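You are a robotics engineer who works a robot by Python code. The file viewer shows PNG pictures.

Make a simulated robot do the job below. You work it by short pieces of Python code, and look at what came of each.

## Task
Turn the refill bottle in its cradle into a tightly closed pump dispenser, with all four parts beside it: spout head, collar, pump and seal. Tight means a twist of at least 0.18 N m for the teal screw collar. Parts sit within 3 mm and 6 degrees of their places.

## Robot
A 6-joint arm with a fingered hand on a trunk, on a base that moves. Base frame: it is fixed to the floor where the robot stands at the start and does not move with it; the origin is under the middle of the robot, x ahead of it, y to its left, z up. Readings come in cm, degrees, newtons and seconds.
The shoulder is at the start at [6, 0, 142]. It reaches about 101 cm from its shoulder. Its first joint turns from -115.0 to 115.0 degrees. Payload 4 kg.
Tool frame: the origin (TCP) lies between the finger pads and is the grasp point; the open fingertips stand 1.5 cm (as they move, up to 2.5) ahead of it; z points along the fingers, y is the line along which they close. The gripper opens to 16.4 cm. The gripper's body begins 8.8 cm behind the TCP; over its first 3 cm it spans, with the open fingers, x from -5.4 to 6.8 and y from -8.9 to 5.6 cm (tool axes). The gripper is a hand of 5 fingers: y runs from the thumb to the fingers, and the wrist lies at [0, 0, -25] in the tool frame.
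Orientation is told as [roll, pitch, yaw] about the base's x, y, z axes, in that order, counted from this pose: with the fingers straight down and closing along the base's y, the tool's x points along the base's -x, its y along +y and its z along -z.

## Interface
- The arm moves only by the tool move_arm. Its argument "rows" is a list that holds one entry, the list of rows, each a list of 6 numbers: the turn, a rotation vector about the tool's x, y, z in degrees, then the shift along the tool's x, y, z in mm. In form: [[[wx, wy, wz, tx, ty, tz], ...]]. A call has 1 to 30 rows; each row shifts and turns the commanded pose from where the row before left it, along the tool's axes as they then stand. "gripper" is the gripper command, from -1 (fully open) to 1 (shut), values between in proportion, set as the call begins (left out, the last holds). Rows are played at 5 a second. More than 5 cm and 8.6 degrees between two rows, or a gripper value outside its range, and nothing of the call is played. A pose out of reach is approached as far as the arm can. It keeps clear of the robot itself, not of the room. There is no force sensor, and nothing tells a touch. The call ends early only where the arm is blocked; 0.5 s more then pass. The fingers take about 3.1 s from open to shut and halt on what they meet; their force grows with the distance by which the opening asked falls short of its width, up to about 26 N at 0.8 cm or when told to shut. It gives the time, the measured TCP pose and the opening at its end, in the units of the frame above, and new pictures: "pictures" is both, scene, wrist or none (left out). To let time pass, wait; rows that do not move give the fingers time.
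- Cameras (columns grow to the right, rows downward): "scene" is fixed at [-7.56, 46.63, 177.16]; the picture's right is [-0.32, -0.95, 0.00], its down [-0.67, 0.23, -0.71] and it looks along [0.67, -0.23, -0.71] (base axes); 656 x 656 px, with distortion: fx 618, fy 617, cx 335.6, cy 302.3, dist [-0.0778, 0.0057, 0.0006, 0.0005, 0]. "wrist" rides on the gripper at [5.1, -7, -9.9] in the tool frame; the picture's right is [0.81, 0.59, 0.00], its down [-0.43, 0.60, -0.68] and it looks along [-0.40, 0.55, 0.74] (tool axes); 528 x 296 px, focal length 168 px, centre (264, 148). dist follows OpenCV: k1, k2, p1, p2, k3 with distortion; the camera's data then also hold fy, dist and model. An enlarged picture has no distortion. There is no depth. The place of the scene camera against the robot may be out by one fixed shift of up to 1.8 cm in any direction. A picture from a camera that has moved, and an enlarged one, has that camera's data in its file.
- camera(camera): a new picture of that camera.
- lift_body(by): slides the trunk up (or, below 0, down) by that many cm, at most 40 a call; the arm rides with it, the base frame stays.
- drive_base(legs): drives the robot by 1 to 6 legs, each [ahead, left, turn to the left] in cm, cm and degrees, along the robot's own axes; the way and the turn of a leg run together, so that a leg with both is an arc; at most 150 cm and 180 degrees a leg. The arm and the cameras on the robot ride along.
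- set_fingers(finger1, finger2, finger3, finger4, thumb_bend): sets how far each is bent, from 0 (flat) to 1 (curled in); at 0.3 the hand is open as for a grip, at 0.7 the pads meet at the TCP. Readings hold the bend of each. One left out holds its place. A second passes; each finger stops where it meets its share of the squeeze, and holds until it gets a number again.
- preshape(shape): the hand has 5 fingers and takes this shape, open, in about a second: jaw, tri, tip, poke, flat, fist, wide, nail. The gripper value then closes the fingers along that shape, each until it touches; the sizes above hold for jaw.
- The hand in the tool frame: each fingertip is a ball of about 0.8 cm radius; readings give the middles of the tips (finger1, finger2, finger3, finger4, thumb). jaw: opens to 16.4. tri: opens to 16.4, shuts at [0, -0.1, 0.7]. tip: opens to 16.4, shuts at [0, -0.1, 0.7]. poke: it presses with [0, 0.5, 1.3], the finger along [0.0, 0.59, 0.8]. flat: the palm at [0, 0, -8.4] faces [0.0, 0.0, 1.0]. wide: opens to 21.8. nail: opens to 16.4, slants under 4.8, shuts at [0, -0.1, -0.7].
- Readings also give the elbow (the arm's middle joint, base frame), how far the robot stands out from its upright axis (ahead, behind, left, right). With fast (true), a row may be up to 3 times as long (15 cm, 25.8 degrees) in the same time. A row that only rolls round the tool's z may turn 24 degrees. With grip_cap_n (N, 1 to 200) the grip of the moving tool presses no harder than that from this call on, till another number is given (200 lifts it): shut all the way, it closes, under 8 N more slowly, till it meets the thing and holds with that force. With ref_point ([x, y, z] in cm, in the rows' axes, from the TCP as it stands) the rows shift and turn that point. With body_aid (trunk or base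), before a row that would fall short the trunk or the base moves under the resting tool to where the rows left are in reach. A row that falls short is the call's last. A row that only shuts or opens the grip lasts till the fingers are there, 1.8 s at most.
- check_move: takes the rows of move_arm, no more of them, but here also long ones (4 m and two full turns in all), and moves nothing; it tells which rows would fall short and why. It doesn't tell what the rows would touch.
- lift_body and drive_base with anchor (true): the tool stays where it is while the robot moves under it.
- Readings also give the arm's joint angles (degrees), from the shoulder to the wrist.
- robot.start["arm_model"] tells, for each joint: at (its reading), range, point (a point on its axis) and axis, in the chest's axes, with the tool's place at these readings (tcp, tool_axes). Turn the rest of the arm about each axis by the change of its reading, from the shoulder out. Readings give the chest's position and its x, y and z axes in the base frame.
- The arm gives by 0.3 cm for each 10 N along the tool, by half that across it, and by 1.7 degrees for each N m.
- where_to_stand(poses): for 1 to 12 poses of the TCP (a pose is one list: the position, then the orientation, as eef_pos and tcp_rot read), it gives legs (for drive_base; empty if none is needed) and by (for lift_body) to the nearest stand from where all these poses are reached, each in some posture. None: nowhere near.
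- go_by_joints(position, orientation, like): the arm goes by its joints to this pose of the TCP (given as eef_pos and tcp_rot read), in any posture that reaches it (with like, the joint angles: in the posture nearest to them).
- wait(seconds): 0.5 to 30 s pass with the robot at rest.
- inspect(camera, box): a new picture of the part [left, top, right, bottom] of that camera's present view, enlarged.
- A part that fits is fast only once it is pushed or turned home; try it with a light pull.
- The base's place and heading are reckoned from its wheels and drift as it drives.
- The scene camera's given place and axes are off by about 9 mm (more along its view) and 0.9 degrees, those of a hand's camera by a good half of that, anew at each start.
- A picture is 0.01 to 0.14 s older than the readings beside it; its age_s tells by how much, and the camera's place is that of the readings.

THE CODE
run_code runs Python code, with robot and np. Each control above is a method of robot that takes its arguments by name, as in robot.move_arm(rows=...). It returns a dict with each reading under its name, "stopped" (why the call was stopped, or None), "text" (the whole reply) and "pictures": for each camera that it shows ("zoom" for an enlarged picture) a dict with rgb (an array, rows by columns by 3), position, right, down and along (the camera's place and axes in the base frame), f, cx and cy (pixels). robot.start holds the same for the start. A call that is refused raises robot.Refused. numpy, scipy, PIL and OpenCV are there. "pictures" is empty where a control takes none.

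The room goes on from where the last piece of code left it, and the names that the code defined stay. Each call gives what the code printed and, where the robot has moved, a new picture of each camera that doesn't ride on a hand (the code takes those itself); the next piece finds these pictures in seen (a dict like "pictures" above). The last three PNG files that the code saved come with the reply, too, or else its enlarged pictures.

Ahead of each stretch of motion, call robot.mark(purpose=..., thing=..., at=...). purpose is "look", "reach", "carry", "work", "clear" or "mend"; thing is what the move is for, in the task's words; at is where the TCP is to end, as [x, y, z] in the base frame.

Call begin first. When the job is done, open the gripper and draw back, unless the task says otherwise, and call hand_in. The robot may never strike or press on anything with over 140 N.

Request:
begin()

```text
The code runs in /workdir/runs/start0.
time: 0.0
eef_pos: [49.47, -11.06, 129.2]
tcp_rot: [0.0, 0.1, 0.1]
grip_width: 16.38
shape: jaw
bend: [0.3, 0.3, 0.3, 0.3, 0.3]
fingertips: [[8.5, -2.76, 0.65], [5.33, 7.27, 0.7], [-5.28, 7.34, 0.71], [-8.5, -2.83, 0.69], [0.02, -9.02, 0.72]]
joint angles: [14.5, 10.9, 0.0, 116.9, 0.0, 52.2, -104.5]
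elbow: [16.04, -2.45, 175.76]
trunk travel left (down, up): [-94.8, 4.2]
robot x, y, heading: [0.02, 0.15, -0.1]
stands out: [59.2, 30.8, 30.8, 30.8]
chest position: [0.05, 0.16, 142.02]
chest axes: [[1.0, 0.0, -0.0011], [0.0, 1.0, -0.0005], [0.0011, 0.0005, 1.0]]
at 0 s; pictures: scene
```

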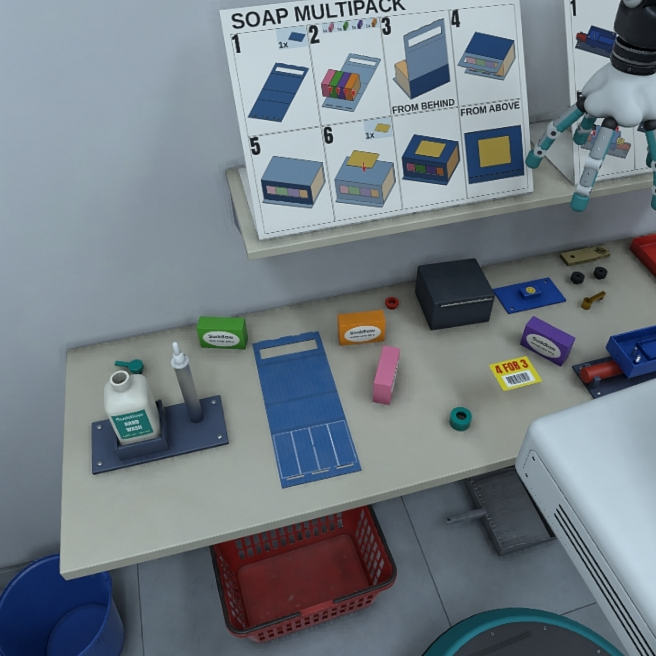

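```python
import numpy as np, json
from PIL import Image
print({k:v for k,v in robot.start.items() if k not in('pictures',)})
p=robot.start['pictures']['scene']
print({k:v for k,v in p.items() if k!='rgb'})
def save(pic,name):
    Image.fromarray(pic['rgb']).save(name)
z1=robot.inspect(camera='scene',box=[80,330,240,490]); save(z1['pictures']['zoom'],'a.png')
z2=robot.inspect(camera='scene',box=[360,270,500,440]); save(z2['pictures']['zoom'],'b.png')
w=robot.camera(camera='wrist'); save(w['pictures']['wrist'],'c.png')
print({k:v for k,v in z1['pictures']['zoom'].items() if k!='rgb'}, z1['pictures']['zoom']['rgb'].shape)
```

```text
{'stopped': None, 'text': 'time: 0.0\neef_pos: [49.47, -11.06, 129.2]\ntcp_rot: [0.0, 0.1, 0.1]\ngrip_width: 16.38\nshape: jaw\nbend: [0.3, 0.3, 0.3, 0.3, 0.3]\nfingertips: [[8.5, -2.76, 0.65], [5.33, 7.27, 0.7], [-5.28, 7.34, 0.71], [-8.5, -2.83, 0.69], [0.02, -9.02, 0.72]]\njoint angles: [14.5, 10.9, 0.0, 116.9, 0.0, 52.2, -104.5]\nelbow: [16.04, -2.45, 175.76]\ntrunk travel left (down, up): [-94.8, 4.2]\nrobot x, y, heading: [0.02, 0.15, -0.1]\nstands out: [59.2, 30.8, 30.8, 30.8]\nchest position: [0.05, 0.16, 142.02]\nchest axes: [[1.0, 0.0, -0.0011], [0.0, 1.0, -0.0005], [0.0011, 0.0005, 1.0]]', 'time': 0.0, 'eef_pos': [49.47, -11.06, 129.2], 'tcp_rot': [0.0, 0.1, 0.1], 'grip_width': 16.38, 'shape': 'jaw', 'bend': [0.3, 0.3, 0.3, 0.3, 0.3], 'fingertips': [[8.5, -2.76, 0.65], [5.33, 7.27, 0.7], [-5.28, 7.34, 0.71], [-8.5, -2.83, 0.69], [0.02, -9.02, 0.72]], 'joint angles': [14.5, 10.9, 0.0, 116.9, 0.0, 52.2, -104.5], 'elbow': [16.04, -2.45, 175.76], 'trunk travel left (down, up)': [-94.8, 4.2], 'robot x, y, heading': [0.02, 0.15, -0.1], 'stands out': [59.2, 30.8, 30.8, 30.8], 'chest position': [0.05, 0.16, 142.02], 'chest axes': [[1.0, 0.0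, -0.0011], [0.0, 1.0, -0.0005], [0.0011, 0.0005, 1.0]], 'arm_model': {'at': [14.5, 10.9, 0.0, 116.9, 0.0, 52.2, -104.5], 'range': [[-112.0, 112.0], [-18.0, 155.0], [0.0, 0.0], [2.0, 147.0], [-164.0, 164.0], [-81.0, 81.0], [-172.0, 172.0]], 'point': [[5.86, -0.07, -9.96], [5.85, -0.07, 0.04], [7.78, -0.58, 10.43], [15.98, -2.72, 33.95], [28.19, -5.87, 29.11], [49.24, -11.3, 12.28], [49.24, -11.3, 5.28]], 'axis': [[0.0011, 0.0005, -1.0], [0.2504, 0.9681, 0.0007], [0.0, 0.0, 0.0], [0.2504, 0.9681, 0.0007], [0.7656, -0.1975, -0.6122], [0.2504, 0.9682, 0.0007], [0.0011, 0.0005, -1.0]], 'slides': [False, False, False, False, False, False, False], 'tcp': [49.26, -11.29, -12.72], 'tool_axes': [[-1.0, 0.0, -0.0011], [0.0, 1.0, 0.0005], [0.0011, 0.0005, -1.0]]}}
{'position': array([ -7.56,  46.63, 177.16]), 'right': array([-0.3193, -0.9476,  0.    ]), 'down': array([-0.6686,  0.2253, -0.7087]), 'along': array([ 0.6716, -0.2263, -0.7055]), 'f': 618.0, 'cx': 335.6, 'cy': 302.3, 'fy': 617.0, 'dist': array([-0.0778,  0.0057,  0.0006,  0.0005,  0.    ]), 'model': 'radial', 'age_s': 0.085}
{'position': array([ -7.56,  46.63, 177.16]), 'right': array([-0.3193, -0.9476,  0.    ]), 'down': array([-0.6686,  0.2253, -0.7087]), 'along': array([ 0.6716, -0.2263, -0.7055]), 'f': 2452.5, 'cx': 1036.2, 'cy': -108.1, 'age_s': 0.085} (656, 656, 3)
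at 0 s; pictures: a.png, b.png, c.png
```

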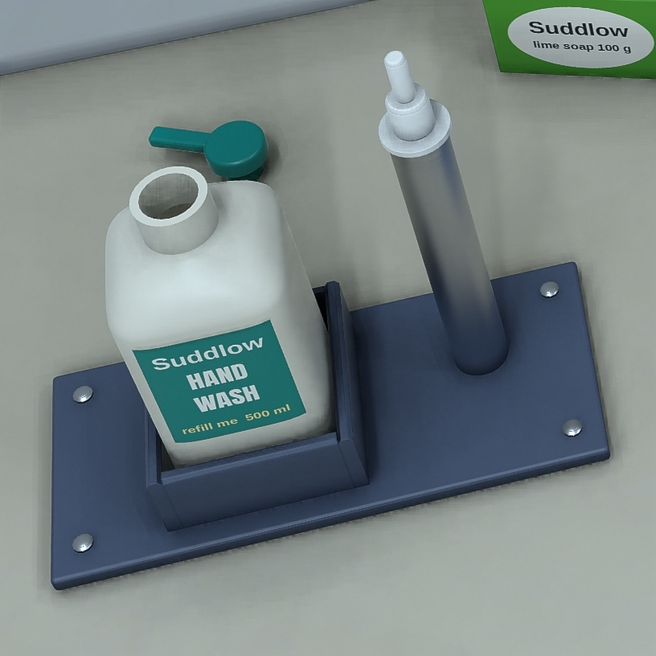

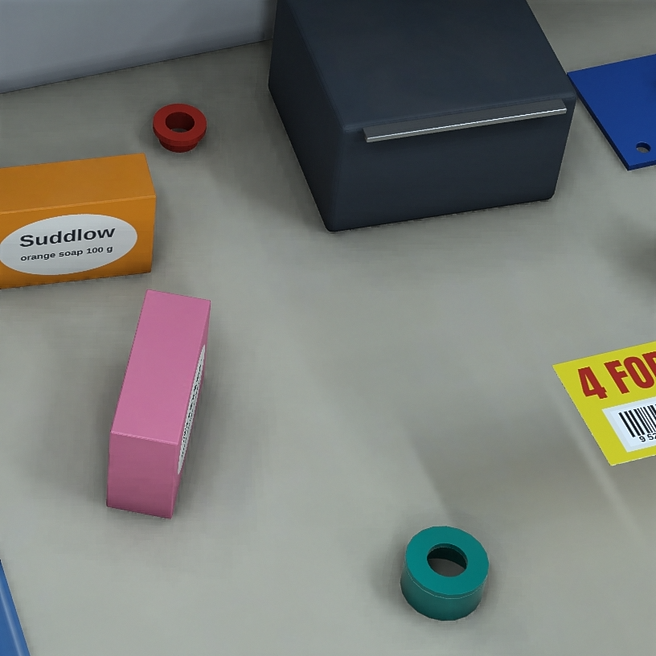

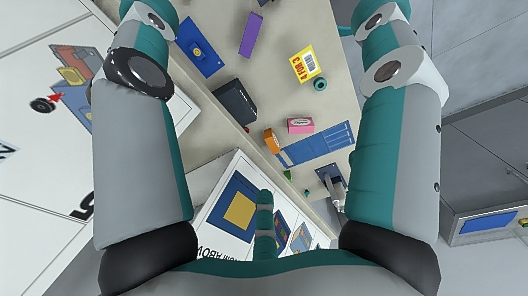

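```python
Z={}
def zoom(cam,box,name=None):
    z=robot.inspect(camera=cam,box=box)['pictures']['zoom']
    if name: save(z,name); Z[name]=z
    return z
zoom('scene',[100,345,160,405],'a.png')
zoom('scene',[150,330,210,390],'b.png')
zoom('scene',[365,275,420,330],'c.png')
S0=robot.start['pictures']['scene']; W0=w['pictures']['wrist']
print({k:v for k,v in W0.items() if k!='rgb'})
```

```text
{'position': array([ 44.47, -17.94, 139.15]), 'right': array([-0.8097,  0.5869,  0.0018]), 'down': array([0.4325, 0.5945, 0.6779]), 'along': array([ 0.3967,  0.5497, -0.7351]), 'f': 168.1, 'cx': 264.0, 'cy': 148.0, 'age_s': 0.04}
at 0 s; pictures: a.png, b.png, c.png
```

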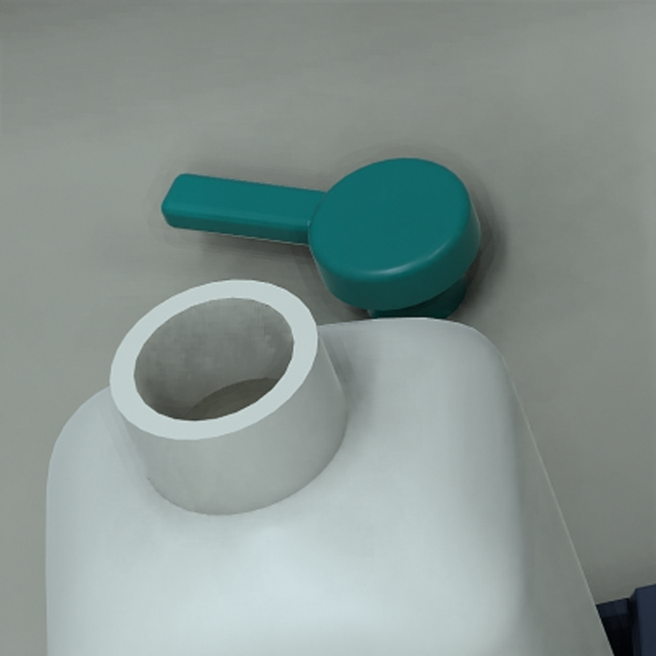

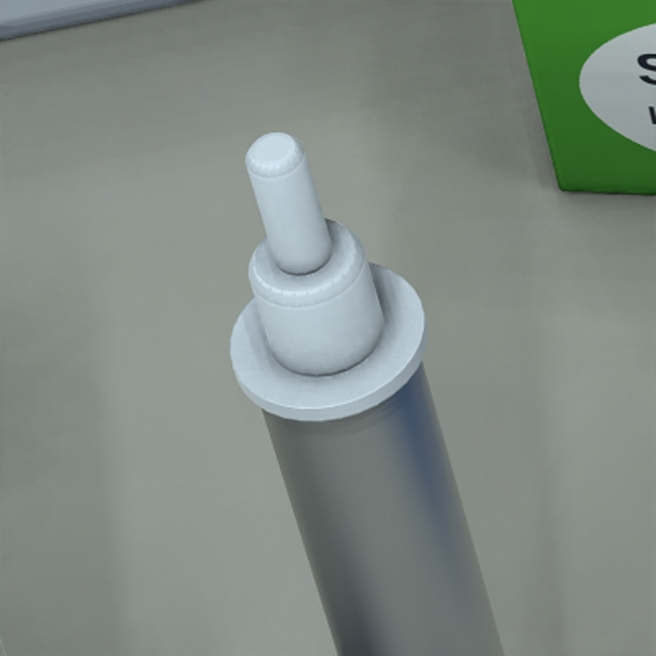

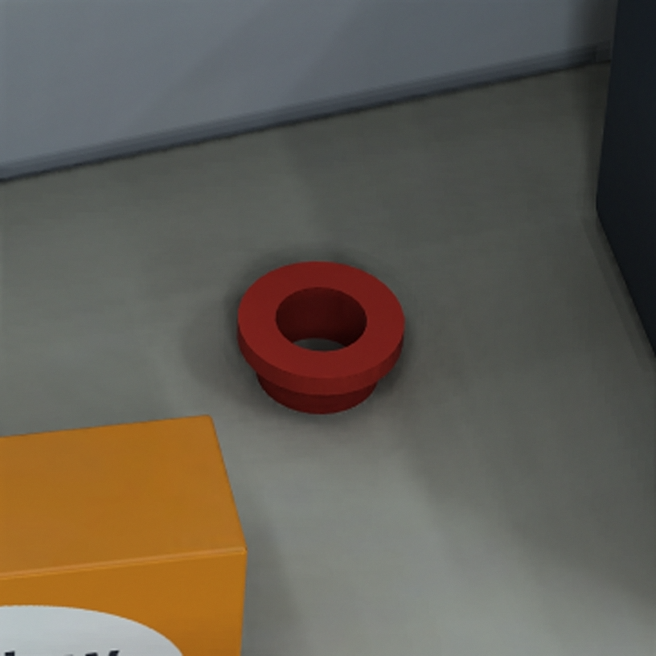

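```python
Zseal=Z['c.png']; Zpump=Z['b.png']; Zneck=Z['a.png']
Zcol=zoom('scene',[432,390,488,446],'a.png')
Zw1=zoom('wrist',[250,60,360,170],'b.png')
Zw2=zoom('wrist',[280,140,370,230],'c.png')
for z in (Zseal,Zpump,Zneck,Zcol,Zw1,Zw2): print({k:v for k,v in z.items() if k!='rgb'}, z['rgb'].shape)
```

```text
{'position': array([ -7.56,  46.63, 177.16]), 'right': array([-0.3193, -0.9476,  0.    ]), 'down': array([-0.6686,  0.2253, -0.7087]), 'along': array([ 0.6716, -0.2263, -0.7055]), 'f': 7349.5, 'cx': -349.3, 'cy': 325.7, 'age_s': 0.085} (656, 656, 3)
{'position': array([ -7.56,  46.63, 177.16]), 'right': array([-0.3193, -0.9476,  0.    ]), 'down': array([-0.6686,  0.2253, -0.7087]), 'along': array([ 0.6716, -0.2263, -0.7055]), 'f': 6623.3, 'cx': 2007.2, 'cy': -296.2, 'age_s': 0.085} (656, 656, 3)
{'position': array([ -7.56,  46.63, 177.16]), 'right': array([-0.3193, -0.9476,  0.    ]), 'down': array([-0.6686,  0.2253, -0.7087]), 'along': array([ 0.6716, -0.2263, -0.7055]), 'f': 6525.6, 'cx': 2523.3, 'cy': -450.0, 'age_s': 0.085} (656, 656, 3)
{'position': array([ -7.56,  46.63, 177.16]), 'right': array([-0.3193, -0.9476,  0.    ]), 'down': array([-0.6686,  0.2253, -0.7087]), 'along': array([ 0.6716, -0.2263, -0.7055]), 'f': 7101.8, 'cx': -1110.5, 'cy': -1012.0, 'age_s': 0.085} (656, 656, 3)
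{'position': array([ 44.47, -17.94, 139.15]), 'right': array([-0.8097,  0.5869,  0.0018]), 'down': array([0.4325, 0.5945, 0.6779]), 'along': array([ 0.3967,  0.5497, -0.7351]), 'f': 452.3, 'cx': 153.7, 'cy': 236.8, 'age_s': 0.04} (296, 528, 3)
{'position': array([ 44.47, -17.94, 139.15]), 'right': array([-0.8097,  0.5869,  0.0018]), 'down': array([0.4325, 0.5945, 0.6779]), 'along': array([ 0.3967,  0.5497, -0.7351]), 'f': 552.8, 'cx': 63.4, 'cy': 26.3, 'age_s': 0.04} (296, 528, 3)
at 0 s; pictures: a.png, b.png, c.png
```

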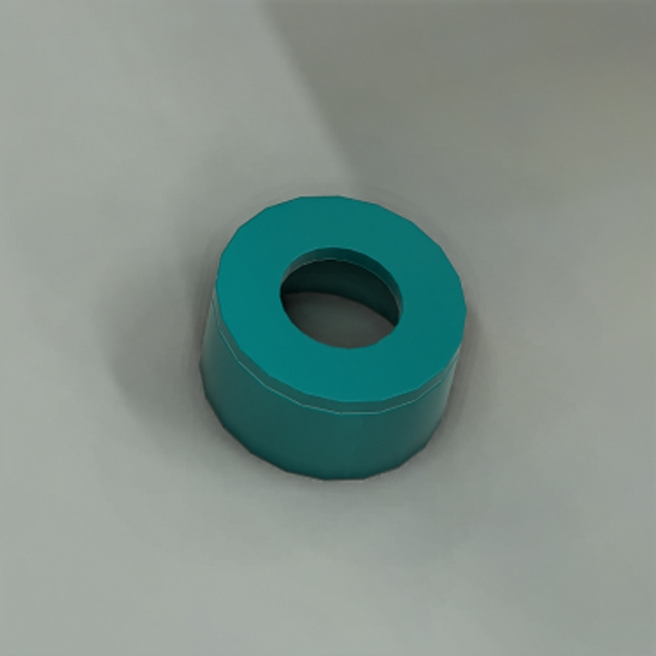

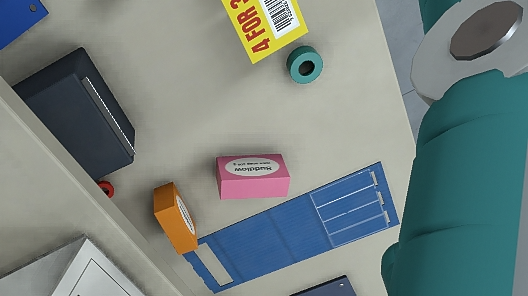

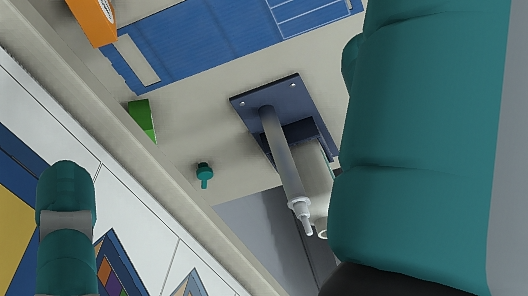

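```python
import cv2
np.set_printoptions(precision=2,suppress=True,linewidth=160)
def ray(p,u,v):
    if 'dist' in p and p.get('dist') is not None:
        K=np.array([[p['f'],0,p['cx']],[0,p.get('fy',p['f']),p['cy']],[0,0,1.]])
        x,y=cv2.undistortPoints(np.array([[[u,v]]],float),K,np.array(p['dist'],float))[0,0]
    else:
        x=(u-p['cx'])/p['f']; y=(v-p['cy'])/p['f']
    d=x*np.array(p['right'])+y*np.array(p['down'])+np.array(p['along'])
    return np.array(p['position'],float),d/np.linalg.norm(d)
def tri(*obs):
    A=np.zeros((3,3));b=np.zeros(3);R=[]
    for p,u,v in obs:
        o,d=ray(p,u,v);M=np.eye(3)-np.outer(d,d);A+=M;b+=M@o;R.append((o,M))
    X=np.linalg.solve(A,b)
    return X,np.array([np.linalg.norm(M@(X-o)) for o,M in R])
def onz(p,u,v,z):
    o,d=ray(p,u,v);return o+d*(z-o[2])/d[2]
def proj(p,X):
    X=np.array(X,float)-p['position'];x=X@p['right']/(X@p['along']);y=X@p['down']/(X@p['along'])
    if p.get('dist') is not None:
        k1,k2,p1,p2,k3=p['dist'];r2=x*x+y*y;k=1+k1*r2+k2*r2*r2+k3*r2**3
        x,y=x*k+2*p1*x*y+p2*(r2+2*x*x),y*k+p1*(r2+2*y*y)+2*p2*x*y
    return np.array([p['f']*x+p['cx'],p.get('fy',p['f'])*y+p['cy']])
Zbase=z1['pictures']['zoom']; Zmid=z2['pictures']['zoom']
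print('collar top',tri((Zcol,341,298),(Zw1,306,67)))
print('seal top',tri((Zseal,321,319),(Zw1,104,189)))
print('pump tip',tri((Zpump,274,150),(Zw2,309,233)))
print('pump flange',tri((Zpump,327,335),(Zw2,299,203)))
print('spout top',tri((Zneck,392,218),(Zw2,204,173)))
print('screw far',tri((Zbase,549,289),(Zw2,242,104)))
print('screw near',tri((Zbase,572,427),(Zw2,294,85)))
print('label corner',tri((Zmid,553,365),(Zw1,251,64)))
print('blue corner near right',tri((S0,361,471),(Zw1,380,161)))
print('blue corner near left',tri((S0,283,487),(Zw1,398,224)))
print('blue corner far left',tri((S0,252,342),(Zw1,214,293)))
```

```text
collar top (array([42.48,  7.6 , 90.78]), array([0.15, 0.15]))
seal top (array([71.56,  7.94, 90.03]), array([0.29, 0.29]))
pump tip (array([ 57.67,  49.99, 107.68]), array([0.2, 0.2]))
pump flange (array([ 57.61,  49.97, 103.77]), array([0.17, 0.17]))
spout top (array([71.81, 58.54, 89.71]), array([0.11, 0.11]))
screw far (array([59.78, 46.47, 89.09]), array([0.03, 0.03]))
screw near (array([52.41, 46.85, 89.13]), array([0.02, 0.02]))
label corner (array([46.81,  1.18, 96.64]), array([0.13, 0.13]))
blue corner near right (array([39.48, 26.6 , 88.24]), array([0.17, 0.17]))
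blue corner near left (array([40.74, 39.26, 88.3 ]), array([0.2, 0.2]))
blue corner far left (array([71.31, 36.77, 88.63]), array([0.23, 0.23]))
at 0 s; pictures: none, as the robot has not moved
```

```python
Zsh=zoom('scene',[215,150,335,270],'a.png')
Zw3=zoom('wrist',[130,0,400,296],'b.png')
Zsh2=zoom('scene',[440,130,656,346],'c.png')
```

```text
at 0 s; pictures: a.png, b.png, c.png
```

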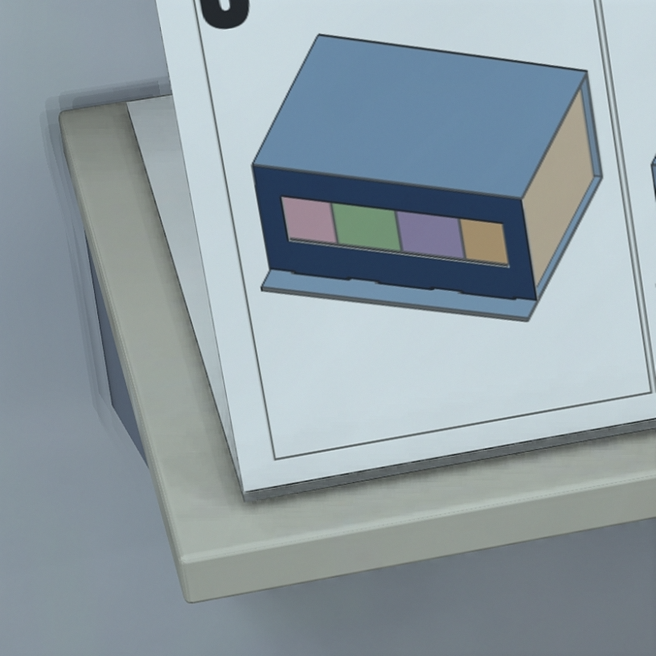

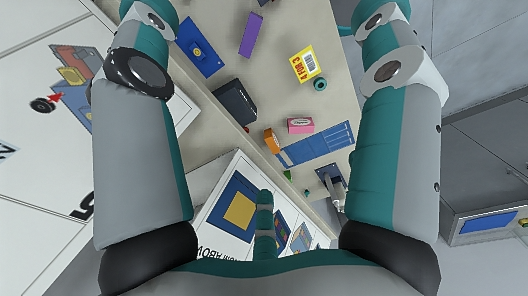

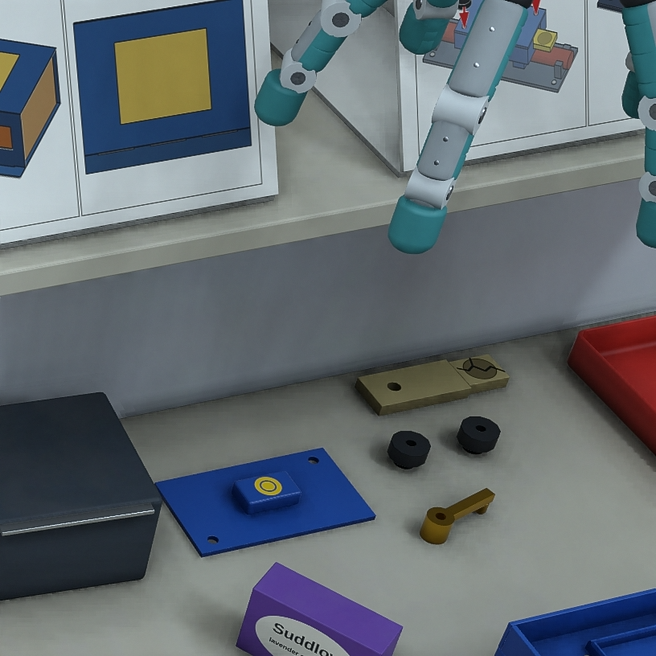

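```python
print('poster BR',tri((Zsh2,277,197),(Zw1,85,237)))
def plane(p,a,b):
    o,d1=ray(p,*a);_,d2=ray(p,*b);n=np.cross(d1,d2);n/=np.linalg.norm(n);return n,n@o
def line(pl1,pl2,ys):
    for y in ys:
        print(np.linalg.solve(np.array([pl1[0],pl2[0],[0,1,0]]),[pl1[1],pl2[1],y]))
print('shelf lower front edge')
line(plane(Zsh2,(0,295),(656,181)),plane(Zw1,(0,76),(209,296)),[-10,8,30,40])
zt=88.2
print('table corners',onz(S0,67,349,zt),onz(S0,61,572,zt),onz(S0,515,458,zt),onz(Zsh2,570,327,zt),onz(Zseal,0,180,zt),onz(Zseal,600,62,zt))
print('shelf left corner', [onz(Zsh,188,602,z) for z in (112,114,116,118)])
print('neck', [onz(Zneck,215,359,z) for z in (102,103,104,105,106)])
for nm,pts in dict(orange=[(339,330),(341,346),(385,340),(387,322)],green=[(200,349),(245,349)],pink=[(373,402),(390,404)],black=[(430,330),(490,321)]).items():
    print(nm,[onz(S0,u,v,zt) for u,v in pts])
```

```text
poster BR (array([ 56.76,  -7.25, 122.59]), array([0.49, 0.49]))
shelf lower front edge
[ 53.33 -10.   122.64]
[ 53.1    8.   123.74]
[ 52.8   30.   125.09]
[ 52.67  40.   125.7 ]
table corners [81.56 71.16 88.2 ] [37.28 73.54 88.2 ] [33.33  1.77 88.2 ] [ 75.74 -53.87  88.2 ] [78.6  11.15 88.2 ] [78.03 -0.04 88.2 ]
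shelf left corner [array([ 68.05,  35.89, 112.  ]), array([ 65.73,  36.22, 114.  ]), array([ 63.41,  36.55, 116.  ]), array([ 61.09,  36.88, 118.  ])]
neck [array([ 58.91,  59.59, 102.  ]), array([ 58.03,  59.42, 103.  ]), array([ 57.14,  59.25, 104.  ]), array([ 56.26,  59.07, 105.  ]), array([ 55.37,  58.9 , 106.  ])]
orange [array([69.64, 19.92, 88.2 ]), array([65.59, 20.89, 88.2 ]), array([64.34, 12.38, 88.2 ]), array([68.64, 10.23, 88.2 ])]
green [array([73.41, 46.59, 88.2 ]), array([70.69, 38.43, 88.2 ])]
pink [array([51.44, 19.81, 88.2 ]), array([50.08, 17.14, 88.2 ])]
black [array([63.95,  3.06, 88.2 ]), array([62.32, -9.32, 88.2 ])]
at 0 s; pictures: none, as the robot has not moved
```

```python
def onplane(p,u,v,n,c):
    o,d=ray(p,u,v);n=np.array(n,float);return o+d*(c-n@o)/(n@d)
nw=np.array([1,-0.0466,0]);cw=nw@[78.6,11.15,0]
print('shelf back left',onplane(Zsh,62,112,nw,cw))
for z in (118,120,122,124):
    print(z,'front-left top',onz(Zsh,181,560,z),'back-left',onz(Zsh,62,112,z),'front edge mid',onz(Zsh2,0,272,z),'right',onz(Zsh2,656,161,z), 'poster',onz(Zsh2,277,197,z))
    print('   wrist edge',onz(Zw1,0,76,z-2),onz(Zw1,209,296,z-2),' poster',onz(Zw1,85,237,z))
```

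```text
shelf back left [ 79.76  36.06 121.83]
118 front-left top [ 62.86  36.67 118.  ] back-left [ 85.81  35.33 118.  ] front edge mid [ 61.62   5.91 118.  ] right [ 59.1  -34.85 118.  ] poster [ 62.97 -12.02 118.  ]
   wrist edge [ 56.75 -14.65 116.  ] [ 57.16   7.11 116.  ]  poster [ 59.43  -4.68 118.  ]
120 front-left top [ 60.48  37.   120.  ] back-left [ 82.65  35.71 120.  ] front edge mid [ 59.28   7.29 120.  ] right [ 56.85 -32.09 120.  ] poster [ 60.59 -10.03 120.  ]
   wrist edge [ 55.69 -14.93 118.  ] [ 56.07   4.95 118.  ]  poster [ 58.01  -5.93 120.  ]
122 front-left top [ 58.1   37.34 122.  ] back-left [ 79.5  36.1 122. ] front edge mid [ 56.94   8.66 122.  ] right [ 54.6  -29.34 122.  ] poster [ 58.2   -8.05 122.  ]
   wrist edge [ 54.63 -15.22 120.  ] [ 54.97   2.78 120.  ]  poster [ 56.6   -7.19 122.  ]
124 front-left top [ 55.72  37.68 124.  ] back-left [ 76.34  36.48 124.  ] front edge mid [ 54.6   10.04 124.  ] right [ 52.34 -26.58 124.  ] poster [ 55.82  -6.07 124.  ]
   wrist edge [ 53.57 -15.5  122.  ] [ 53.87   0.62 122.  ]  poster [ 55.18  -8.44 124.  ]
at 0 s; pictures: none, as the robot has not moved
```

```python
Zbox=zoom('scene',[400,240,510,350],'a.png')
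Zor=zoom('scene',[320,280,410,370],'b.png')
Zw4=zoom('wrist',[205,70,300,165],'c.png')
```

```text
at 0 s; pictures: a.png, b.png, c.png
```

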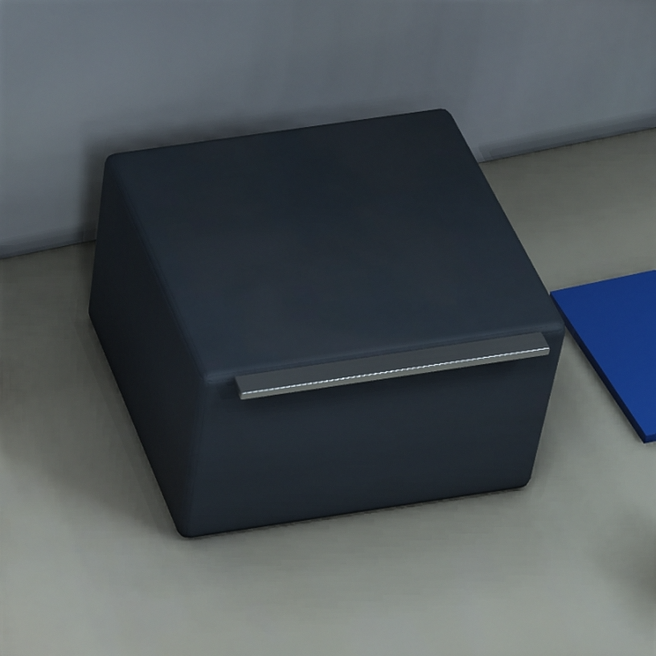

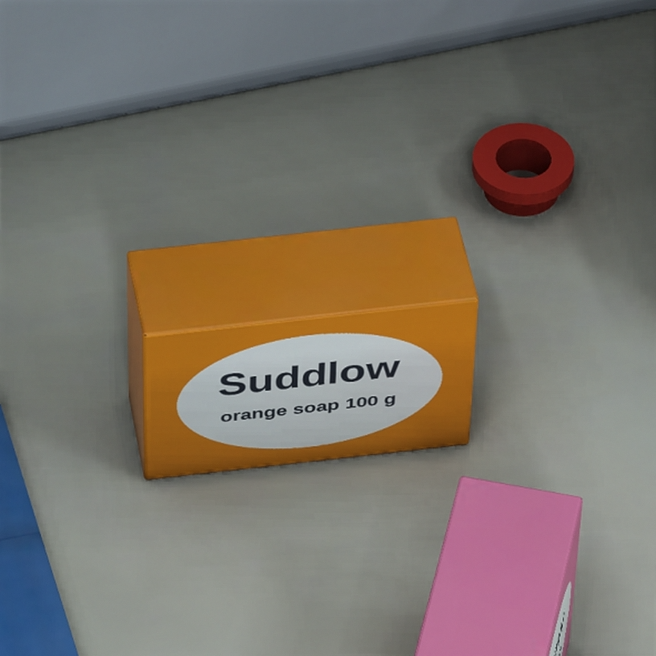

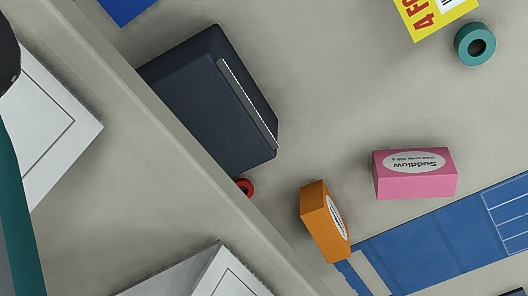

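```python
from scipy.optimize import least_squares
from scipy.spatial.transform import Rotation as Ro
from scipy import ndimage as ndi
from PIL import ImageDraw
def height(p,bot,top,z0):
    B=onz(p,*bot,z0)
    r=least_squares(lambda h:proj(p,B+[0,0,h[0]])-top,[3.]);return B,r.x[0],r.fun
zt=88.4
print('black FL',height(Zbox,(182,540),(204,380),zt)); print('black BL',height(Zbox,(88,318),(106,155),zt)); print('black FR',height(Zbox,(528,487),(565,325),zt))
print('orange FR',height(Zor,(469,444),(478,297),zt)); print('orange FL',height(Zor,(146,479),(145,333),zt))
B,h,_=height(Zor,(469,444),(478,297),zt); print('orange BR top',onz(Zor,457,217,zt+h))
print('seal',onz(Zseal,321,320,zt+1.2))
print('tri orange FR bottom',tri((Zor,469,444),(Zw4,324,180)),'FR top',tri((Zor,478,297),(Zw4,323,207)),'BR top',tri((Zor,457,217),(Zw4,299,213)))
print('black FR bottom',tri((Zbox,528,487),(Zw4,218,22)))
print('chest corner',[onz(S0,530,425,z) for z in (125,130,135)])
print('basket',[onz(S0,255,642,z) for z in (20,25)],[onz(S0,397,590,z) for z in (20,25)],'bin',onz(S0,110,620,30))
print('dustpan',onz(S0,447,520,3),onz(S0,505,553,1))
```

```text
black FL (array([63.56,  3.11, 88.4 ]), np.float64(7.428626822480552), array([3.57, 0.57]))
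black BL (array([74.23,  1.77, 88.4 ]), np.float64(7.583550263838423), array([2.43, 0.31]))
black FR (array([62.06, -8.87, 88.4 ]), np.float64(7.493972194691237), array([4.08, 1.04]))
orange FR (array([63.98, 12.65, 88.4 ]), np.float64(5.618724870651358), array([3.27, 0.27]))
orange FL (array([65.54, 21.11, 88.4 ]), np.float64(5.595333635481879), array([2.11, 0.02]))
orange BR top [66.84 12.17 94.02]
seal [72.3   7.77 89.6 ]
tri orange FR bottom (array([63.28, 12.96, 89.24]), array([0.03, 0.03])) FR top (array([63.6 , 12.83, 94.31]), array([0.13, 0.13])) BR top (array([66.45, 12.19, 94.1 ]), array([0.25, 0.25]))
black FR bottom (array([60.9 , -7.95, 89.88]), array([0., 0.]))
chest corner [array([ 19.25,  16.97, 125.  ]), array([ 16.68,  19.81, 130.  ]), array([ 14.11,  22.65, 135.  ])]
basket [array([40.34, 50.58, 20.  ]), array([38.82, 50.46, 25.  ])] [array([41.05, 14.17, 20.  ]), array([39.5 , 15.21, 25.  ])] bin [51.82 80.75 30.  ]
dustpan [ 60.53 -11.27   3.  ] [ 46.39 -23.49   1.  ]
at 0 s; pictures: none, as the robot has not moved
```

```python
R0=np.diag([-1.,1,-1])
def Rof(rpy): return Ro.from_euler('xyz',rpy,degrees=True).as_matrix()@R0
def rpyof(R): return Ro.from_matrix(R@R0).as_euler('xyz',degrees=True)
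def Rtilt(yaw,tilt=0,az=180):
    # hand yawed, then the wrist leaned toward azimuth az
    a=np.radians(az); ax=np.array([-np.sin(a),np.cos(a),0])
    return Ro.from_rotvec(ax*np.radians(tilt)).as_matrix()@Rof([0,0,yaw])
class St: pass
st=St(); st.p=np.array(robot.start['eef_pos']); st.R=Rof(robot.start['tcp_rot']); st.last=robot.start
def mkrows(poses,p=None,R=None):
    p=st.p if p is None else p; R=st.R if R is None else R; rows=[]
    for q,Q in poses:
        rows.append(list(np.degrees(Ro.from_matrix(R.T@Q).as_rotvec()))+list(10*R.T@(np.array(q)-p))); p,R=np.array(q,float),Q
    return [[float(x) for x in r] for r in rows]
from scipy.spatial.transform import Slerp
def path(way,step=3.5,astep=7,n=None,ease=True,smooth=0.25):
    # way: list of (p,R); flowing path with rounded corners
    P=[st.p]+[np.array(w[0],float) for w in way]; Rs=[st.R]+[w[1] for w in way]
    L=[max(np.linalg.norm(P[i+1]-P[i])/step,np.degrees(Ro.from_matrix(Rs[i].T@Rs[i+1]).magnitude())/astep,1e-3) for i in range(len(way))]
    s=np.r_[0,np.cumsum(L)]; N=n or max(1,int(np.ceil(s[-1]*(1.25 if ease else 1))))
    t=np.arange(1,N+1)/N
    if ease: t=t-0.3*np.sin(2*np.pi*t)/(2*np.pi)
    t=np.clip(t*s[-1],0,s[-1]); sl=Slerp(s,Ro.from_matrix(Rs)); P=np.array(P)
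    f=lambda x:np.array([np.interp(x,s,P[:,k]) for k in range(3)])
    out=[]
    for x in t:
        w_=min(x,s[-1]-x,smooth*4)
        out.append((np.mean([f(x+e*w_) for e in np.linspace(-1,1,7)],0),sl([x]).as_matrix()[0]))
    return out
def show(r):
    print({k:r.get(k) for k in ('time','eef_pos','tcp_rot','grip_width','bend','joint angles','elbow','stopped')})
def play(poses,**kw):
    rows=mkrows(poses)
    r=robot.move_arm(rows=[rows],**kw); st.p,st.R=np.array(poses[-1][0],float),poses[-1][1]; st.last=r; show(r)
    print('err',np.array(r['eef_pos'])-st.p,np.degrees(Ro.from_matrix(Rof(r['tcp_rot'])@st.R.T).as_rotvec()))
    return r
def ik(p,R,sh):
    Wp=np.array(p)-25*R[:,2]; d=Wp-sh; rr=np.hypot(d[0],d[1]); D=np.hypot(rr,d[2]); a,b=35.5,40.55
    c=(D*D-a*a-b*b)/(2*a*b)
    if abs(c)>1: return None
    q4=np.arccos(c); q2=np.arctan2(rr,d[2])-np.arctan2(b*np.sin(q4),a+b*np.cos(q4)); u=np.array([d[0],d[1],0])/rr
    E=sh+a*(np.sin(q2)*u+[0,0,np.cos(q2)]); f=(Wp-E)/b
    return dict(q1=round(-np.degrees(np.arctan2(d[1],d[0])),1),q2=round(np.degrees(q2),1),q4=round(np.degrees(q4),1),q6=round(np.degrees(np.arccos(f@R[:,2])),1),E=E,W=Wp)
print(ik(st.p,st.R,np.array([5.9,0.1,142.05])))
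Rs_=Rtilt(18,13,180); print(rpyof(Rs_))
for shz in (85,88,91):
  for p in ([72.5,7.8,90.7],[60,7.8,92],[48,7.8,97],[44,7.8,100]):
    print(shz,p,ik(p,Rs_,np.array([5.9,0.1,shz])))
ps=path([([44.5,-4,130],Rtilt(8,6)),([45,7,130],Rs_)])
print(len(ps)); print(robot.check_move(rows=[mkrows(ps)])['text'])
```

```text
{'q1': np.float64(14.4), 'q2': np.float64(17.6), 'q4': np.float64(104.7), 'q6': np.float64(57.8), 'E': array([ 16.32,  -2.57, 175.88]), 'W': array([ 49.51, -11.06, 154.2 ])}
[ -4.08 -12.35  18.44]
85 [72.5, 7.8, 90.7] {'q1': np.float64(-7.2), 'q2': np.float64(36.1), 'q4': np.float64(51.9), 'q6': np.float64(79.1), 'E': array([ 26.67,   2.72, 113.67]), 'W': array([ 66.88,   7.8 , 115.06])}
85 [60, 7.8, 92] {'q1': np.float64(-9.0), 'q2': np.float64(14.1), 'q4': np.float64(80.2), 'q6': np.float64(72.8), 'E': array([ 14.44,   1.46, 119.43]), 'W': array([ 54.38,   7.8 , 116.36])}
85 [48, 7.8, 97] {'q1': np.float64(-11.9), 'q2': np.float64(-5.3), 'q4': np.float64(93.8), 'q6': np.float64(78.7), 'E': array([  2.71,  -0.57, 120.35]), 'W': array([ 42.38,   7.8 , 121.36])}
85 [44, 7.8, 100] {'q1': np.float64(-13.3), 'q2': np.float64(-11.2), 'q4': np.float64(94.8), 'q6': np.float64(83.8), 'E': array([ -0.83,  -1.5 , 119.82]), 'W': array([ 38.38,   7.8 , 124.36])}
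88 [72.5, 7.8, 90.7] {'q1': np.float64(-7.2), 'q2': np.float64(36.2), 'q4': np.float64(56.1), 'q6': np.float64(74.8), 'E': array([ 26.68,   2.72, 116.66]), 'W': array([ 66.88,   7.8 , 115.06])}
88 [60, 7.8, 92] {'q1': np.float64(-9.0), 'q2': np.float64(14.6), 'q4': np.float64(83.8), 'q6': np.float64(68.7), 'E': array([ 14.77,   1.51, 122.35]), 'W': array([ 54.38,   7.8 , 116.36])}
88 [48, 7.8, 97] {'q1': np.float64(-11.9), 'q2': np.float64(-5.2), 'q4': np.float64(98.0), 'q6': np.float64(74.5), 'E': array([  2.75,  -0.57, 123.35]), 'W': array([ 42.38,   7.8 , 121.36])}
88 [44, 7.8, 100] {'q1': np.float64(-13.3), 'q2': np.float64(-11.6), 'q4': np.float64(99.4), 'q6': np.float64(79.6), 'E': array([ -1.05,  -1.55, 122.77]), 'W': array([ 38.38,   7.8 , 124.36])}
91 [72.5, 7.8, 90.7] {'q1': np.float64(-7.2), 'q2': np.float64(36.6), 'q4': np.float64(59.7), 'q6': np.float64(70.8), 'E': array([ 26.89,   2.75, 119.51]), 'W': array([ 66.88,   7.8 , 115.06])}
91 [60, 7.8, 92] {'q1': np.float64(-9.0), 'q2': np.float64(15.5), 'q4': np.float64(87.1), 'q6': np.float64(64.6), 'E': array([ 15.29,   1.59, 125.2 ]), 'W': array([ 54.38,   7.8 , 116.36])}
91 [48, 7.8, 97] {'q1': np.float64(-11.9), 'q2': np.float64(-4.8), 'q4': np.float64(101.9), 'q6': np.float64(70.2), 'E': array([  3.01,  -0.51, 126.38]), 'W': array([ 42.38,   7.8 , 121.36])}
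91 [44, 7.8, 100] {'q1': np.float64(-13.3), 'q2': np.float64(-11.6), 'q4': np.float64(103.6), 'q6': np.float64(75.4), 'E': array([ -1.06,  -1.55, 125.77]), 'W': array([ 38.38,   7.8 , 124.36])}
8
every row is in reach
fingertips at the last pose, as now bent (base frame): [[38.1, 1.6, 127.7], [38.0, 12.2, 127.7], [47.9, 15.4, 130.0], [53.8, 6.8, 131.4], [47.8, -1.7, 130.0]]
at 0 s; pictures: scene
```

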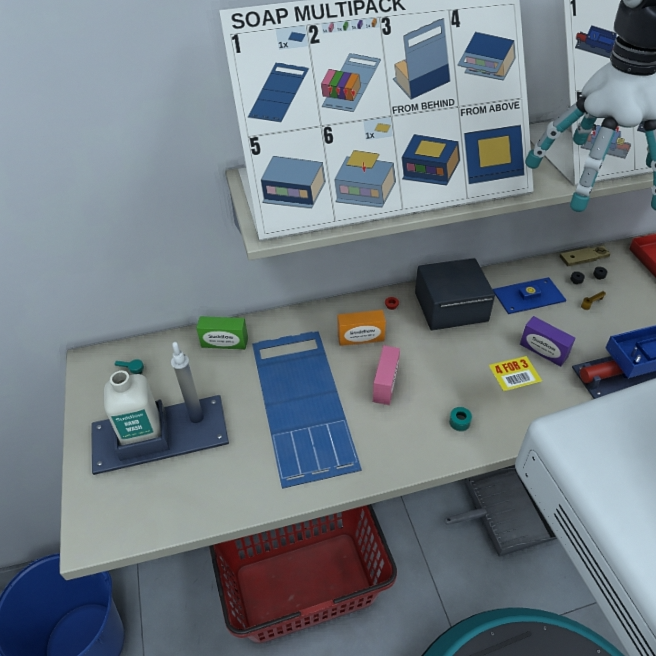

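```python
AM=robot.start['arm_model']
def fk(q,chest):
    T=np.eye(4);pts=[]
    for i in range(7):
        a=np.array(AM['axis'][i]);pt=np.array(AM['point'][i])
        pts.append(T[:3,:3]@pt+T[:3,3]+chest)
        if np.linalg.norm(a)<.5: continue
        Rr=Ro.from_rotvec(a/np.linalg.norm(a)*np.radians(q[i]-AM['at'][i])).as_matrix();M=np.eye(4);M[:3,:3]=Rr;M[:3,3]=pt-Rr@pt;T=T@M
    return T[:3,:3]@AM['tcp']+T[:3,3]+chest,T[:3,:3]@np.array(AM['tool_axes']).T,pts
def ik(p,R,chest,q0=None):
    q0=np.array(q0 if q0 is not None else AM['at'],float)
    def f(q):
        P,Q,_=fk(q,np.array(chest));return np.r_[P-p,30*Ro.from_matrix(Q@R.T).as_rotvec(),1e-3*q[2]]
    r=least_squares(f,q0);return r.x,fk(r.x,np.array(chest))[2],r.cost
for shz in (81,84,87,102):
  for p,t in (([46,7,95],30),([56,7.5,95],33),([64,7.8,94.5],30),([70,7.8,92.5],20),([72.5,7.8,90.7],13),([72.5,7.8,90.7],10)):
    q,pts,c=ik(np.array(p),Rtilt(18,t),[0.05,.16,shz]);print(shz,p,t,q,'fore',pts[4],'W',pts[5],round(c,3))
print(robot.check_move(rows=[mkrows([(np.array([46,7,135.]),Rtilt(18,30))])])['text'])
```

```text
81 [46, 7, 95] 30 [-14.07 -26.16  -0.   118.56  -8.19  58.68 -91.47] fore [  6.86   0.32 117.77] W [ 33.5    7.01 116.65] 0.0
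81 [56, 7.5, 95] 33 [-11.5  -11.7   -0.   107.83  -7.96  51.74 -93.37] fore [ 15.6    2.05 118.87] W [ 42.39   7.51 115.97] 0.0
81 [64, 7.8, 94.5] 30 [ -9.61   2.9   -0.    92.56  -5.86  55.1  -96.3 ] fore [ 24.52   3.23 118.74] W [ 51.5    7.81 116.15] 0.0
81 [70, 7.8, 92.5] 20 [ -7.92  19.82   0.    71.41  -2.91  69.04 -99.52] fore [ 34.23   4.02 116.55] W [ 61.45   7.81 115.99] 0.0
81 [72.5, 7.8, 90.7] 13 [  -7.22   30.52    0.     57.13   -1.67   79.52 -100.66] fore [ 39.63   4.35 113.9 ] W [ 66.88   7.81 115.06] 0.0
81 [72.5, 7.8, 90.7] 10 [  -7.07   33.61    0.     51.98   -1.25   84.55 -100.92] fore [ 40.96   4.43 113.17] W [ 68.16   7.81 115.32] 0.0
84 [46, 7, 95] 30 [-14.07 -26.26   0.   122.86  -8.6   54.52 -90.74] fore [  7.01   0.36 119.78] W [ 33.5    7.01 116.65] 0.0
84 [56, 7.5, 95] 33 [-11.5  -11.47   0.   111.86  -8.48  47.52 -92.57] fore [ 15.88   2.11 120.89] W [ 42.39   7.51 115.97] 0.0
84 [64, 7.8, 94.5] 30 [ -9.61   3.07  -0.    96.6   -6.19  50.91 -95.75] fore [ 24.78   3.28 120.74] W [ 51.5    7.81 116.15] 0.0
84 [70, 7.8, 92.5] 20 [ -7.92  19.61   0.    75.93  -3.01  64.73 -99.28] fore [ 34.35   4.03 118.62] W [ 61.45   7.81 115.99] 0.0
84 [72.5, 7.8, 90.7] 13 [  -7.22   29.88   -0.     62.36   -1.7    74.93 -100.53] fore [ 39.63   4.35 116.1 ] W [ 66.88   7.81 115.06] 0.0
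84 [72.5, 7.8, 90.7] 10 [  -7.07   32.67    0.     57.71   -1.26   79.76 -100.81] fore [ 40.88   4.42 115.47] W [ 68.16   7.81 115.32] 0.0
87 [46, 7, 95] 30 [-14.07 -25.97   0.   126.9   -9.11  50.25 -89.9 ] fore [  7.31   0.44 121.83] W [ 33.5    7.01 116.65] 0.0
87 [56, 7.5, 95] 33 [-11.5  -10.87   0.   115.57  -9.13  43.26 -91.65] fore [ 16.32   2.2  122.91] W [ 42.39   7.51 115.97] 0.0
87 [64, 7.8, 94.5] 30 [ -9.61   3.59   0.   100.26  -6.6   46.75 -95.13] fore [ 25.18   3.34 122.71] W [ 51.5    7.81 116.15] 0.0
87 [70, 7.8, 92.5] 20 [ -7.91  19.8   -0.    79.91  -3.12  60.57 -99.03] fore [ 34.61   4.07 120.6 ] W [ 61.45   7.81 115.99] 0.0
87 [72.5, 7.8, 90.7] 13 [  -7.22   29.76    0.     66.78   -1.74   70.64 -100.39] fore [ 39.78   4.37 118.16] W [ 66.88   7.81 115.06] 0.0
87 [72.5, 7.8, 90.7] 10 [  -7.07   32.34   -0.     62.47   -1.29   75.34 -100.71] fore [ 40.97   4.43 117.59] W [ 68.16   7.81 115.32] 0.0
102 [46, 7, 95] 30 [-14.07 -17.22   0.   142.66 -15.97  26.26 -81.36] fore [ 11.76   1.55 132.57] W [ 33.5    7.01 116.65] 0.0
102 [56, 7.5, 95] 33 [-11.49  -1.8    0.   129.25 -17.63  21.05 -81.81] fore [ 20.98   3.15 132.66] W [ 42.39   7.51 115.97] 0.0
102 [64, 7.8, 94.5] 30 [ -9.61  11.38   0.   113.22 -10.92  26.23 -89.85] fore [ 29.17   4.02 131.74] W [ 51.5    7.81 116.15] 0.0
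102 [70, 7.8, 92.5] 20 [ -7.91  25.78   0.    93.2   -4.11  41.34 -97.47] fore [ 37.62   4.49 129.28] W [ 61.45   7.81 115.99] 0.0
102 [72.5, 7.8, 90.7] 13 [ -7.21  34.71  -0.    80.68  -2.09  51.79 -99.68] fore [ 42.23   4.68 126.82] W [ 66.88   7.81 115.06] 0.0
102 [72.5, 7.8, 90.7] 10 [  -7.07   36.67    0.     77.12   -1.49   56.35 -100.21] fore [ 43.19   4.7  126.39] W [ 68.16   7.81 115.32] 0.0
every row is in reach
fingertips at the last pose, as now bent (base frame): [[40.0, 1.6, 130.8], [40.0, 12.2, 130.8], [48.7, 15.4, 135.8], [54.0, 6.8, 138.9], [48.7, -1.7, 135.8]]
at 0 s; pictures: scene
```

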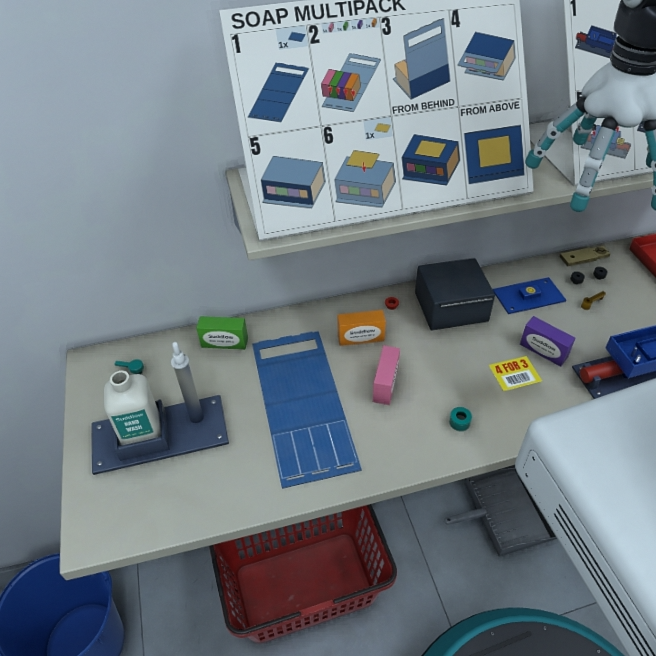

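```python
LOG=[]
def snap(tag,r=None):
    w=robot.camera(camera='wrist'); s=robot.camera(camera='scene')
    e=dict(tag=tag,w=w['pictures']['wrist'],s=s['pictures']['scene'],r=r or st.last); LOG.append(e); return e
LOG.append(dict(tag='start',w=W0,s=S0,r=robot.start))
robot.mark(purpose='reach',thing='seal',at=[72.3,7.8,90.6])
r=play(path([([47,-3,133],Rtilt(8,9)),([47.5,7,136],Rtilt(18,20))],n=9),gripper=0.2)
e=snap('a'); save(e['w'],'a.png'); save(e['s'],'b.png'); print(r['text'])
```

```text
{'time': 2.5, 'eef_pos': [47.42, 7.02, 135.78], 'tcp_rot': [-6.3, -19.1, 18.9], 'grip_width': 6.36, 'bend': [0.54, 0.54, 0.54, 0.54, 0.54], 'joint angles': [-11.8, -11.1, 0.0, 133.0, -6.2, 38.6, -91.9], 'elbow': [2.97, -0.79, 177.4], 'stopped': None}
err [-0.08  0.02 -0.22] [ 0.14 -0.07 -0.14]
time: 2.5
eef_pos: [47.42, 7.02, 135.78]
tcp_rot: [-6.3, -19.1, 18.9]
grip_width: 6.36
shape: jaw
bend: [0.54, 0.54, 0.54, 0.54, 0.54]
fingertips: [[3.71, -1.23, 0.74], [2.36, 3.17, 0.67], [-2.27, 3.24, 0.72], [-3.76, -1.2, 0.65], [-0.07, -4.04, 0.7]]
joint angles: [-11.8, -11.1, 0.0, 133.0, -6.2, 38.6, -91.9]
elbow: [2.97, -0.79, 177.4]
joints allow a turn about the tool's z of: [260.0, -80.0]
trunk travel left (down, up): [-94.8, 4.2]
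robot x, y, heading: [0.02, 0.15, -0.1]
stands out: [53.4, 30.8, 30.8, 30.8]
chest position: [0.03, 0.21, 142.05]
chest axes: [[1.0, 0.0, -0.0005], [0.0, 1.0, -0.001], [0.0005, 0.001, 1.0]]
at 2 s; pictures: scene, a.png, b.png
```

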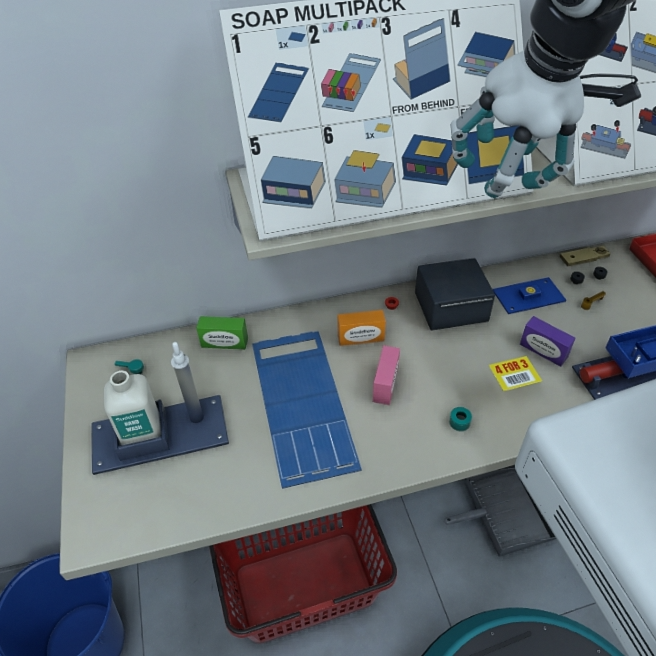

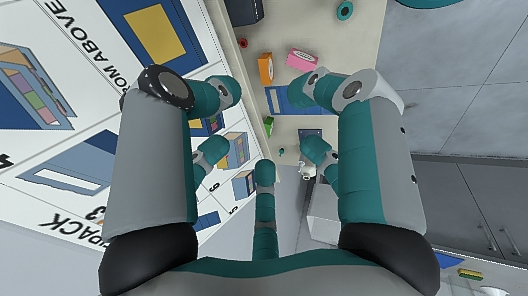

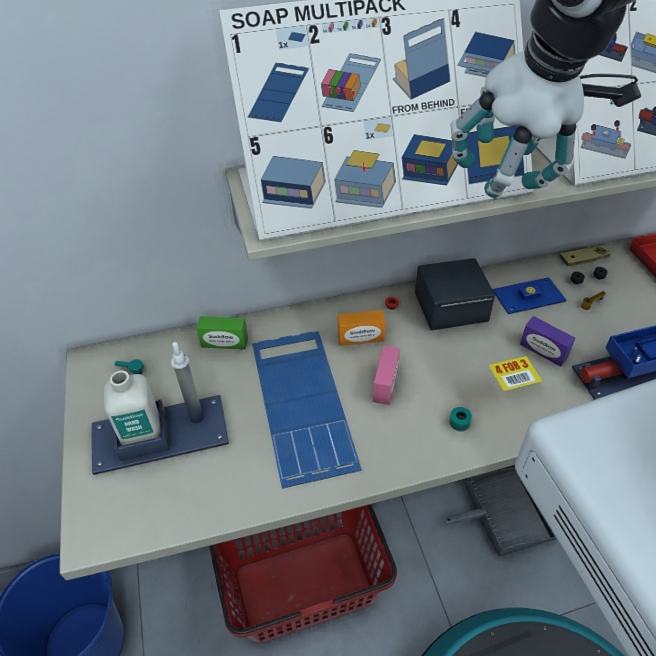

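```python
Zh1=zoom('scene',[440,0,656,216],'a.png')
Zw5=zoom('wrist',[200,0,400,112],'b.png')
Zw6=zoom('wrist',[200,95,380,196],'c.png')
r=st.last; Rm=Rof(r['tcp_rot']); pm=np.array(r['eef_pos'])
for t in r['fingertips']: print(proj(Zh1,pm+Rm@t))
print('wrist',proj(Zh1,pm+Rm@[0,0,-25]),'palm',proj(Zh1,pm+Rm@[0,0,-10]))
```

```text
[242.86 578.92]
[147.49 599.22]
[ 75.09 523.55]
[128.92 457.26]
[230.9  490.21]
wrist [462.86  -9.75] palm [263.94 350.28]
at 2 s; pictures: a.png, b.png, c.png
```

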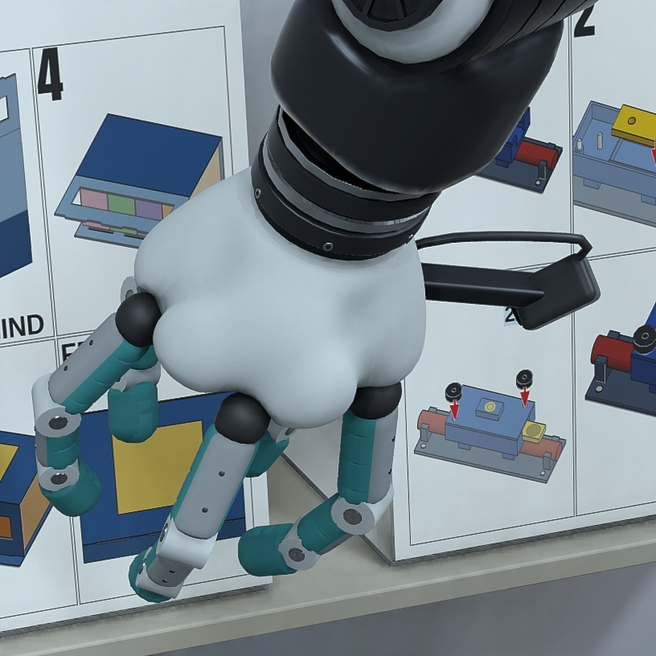

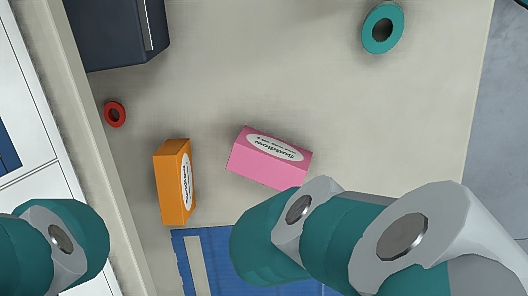

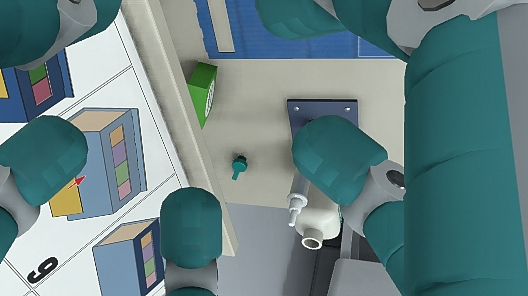

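```python
Za1=zoom('wrist',[262,118,350,190],'a.png')
Za2=zoom('wrist',[225,20,325,100],'b.png')
Zh2=zoom('scene',[445,85,585,225],'c.png')
```

```text
at 2 s; pictures: a.png, b.png, c.png
```

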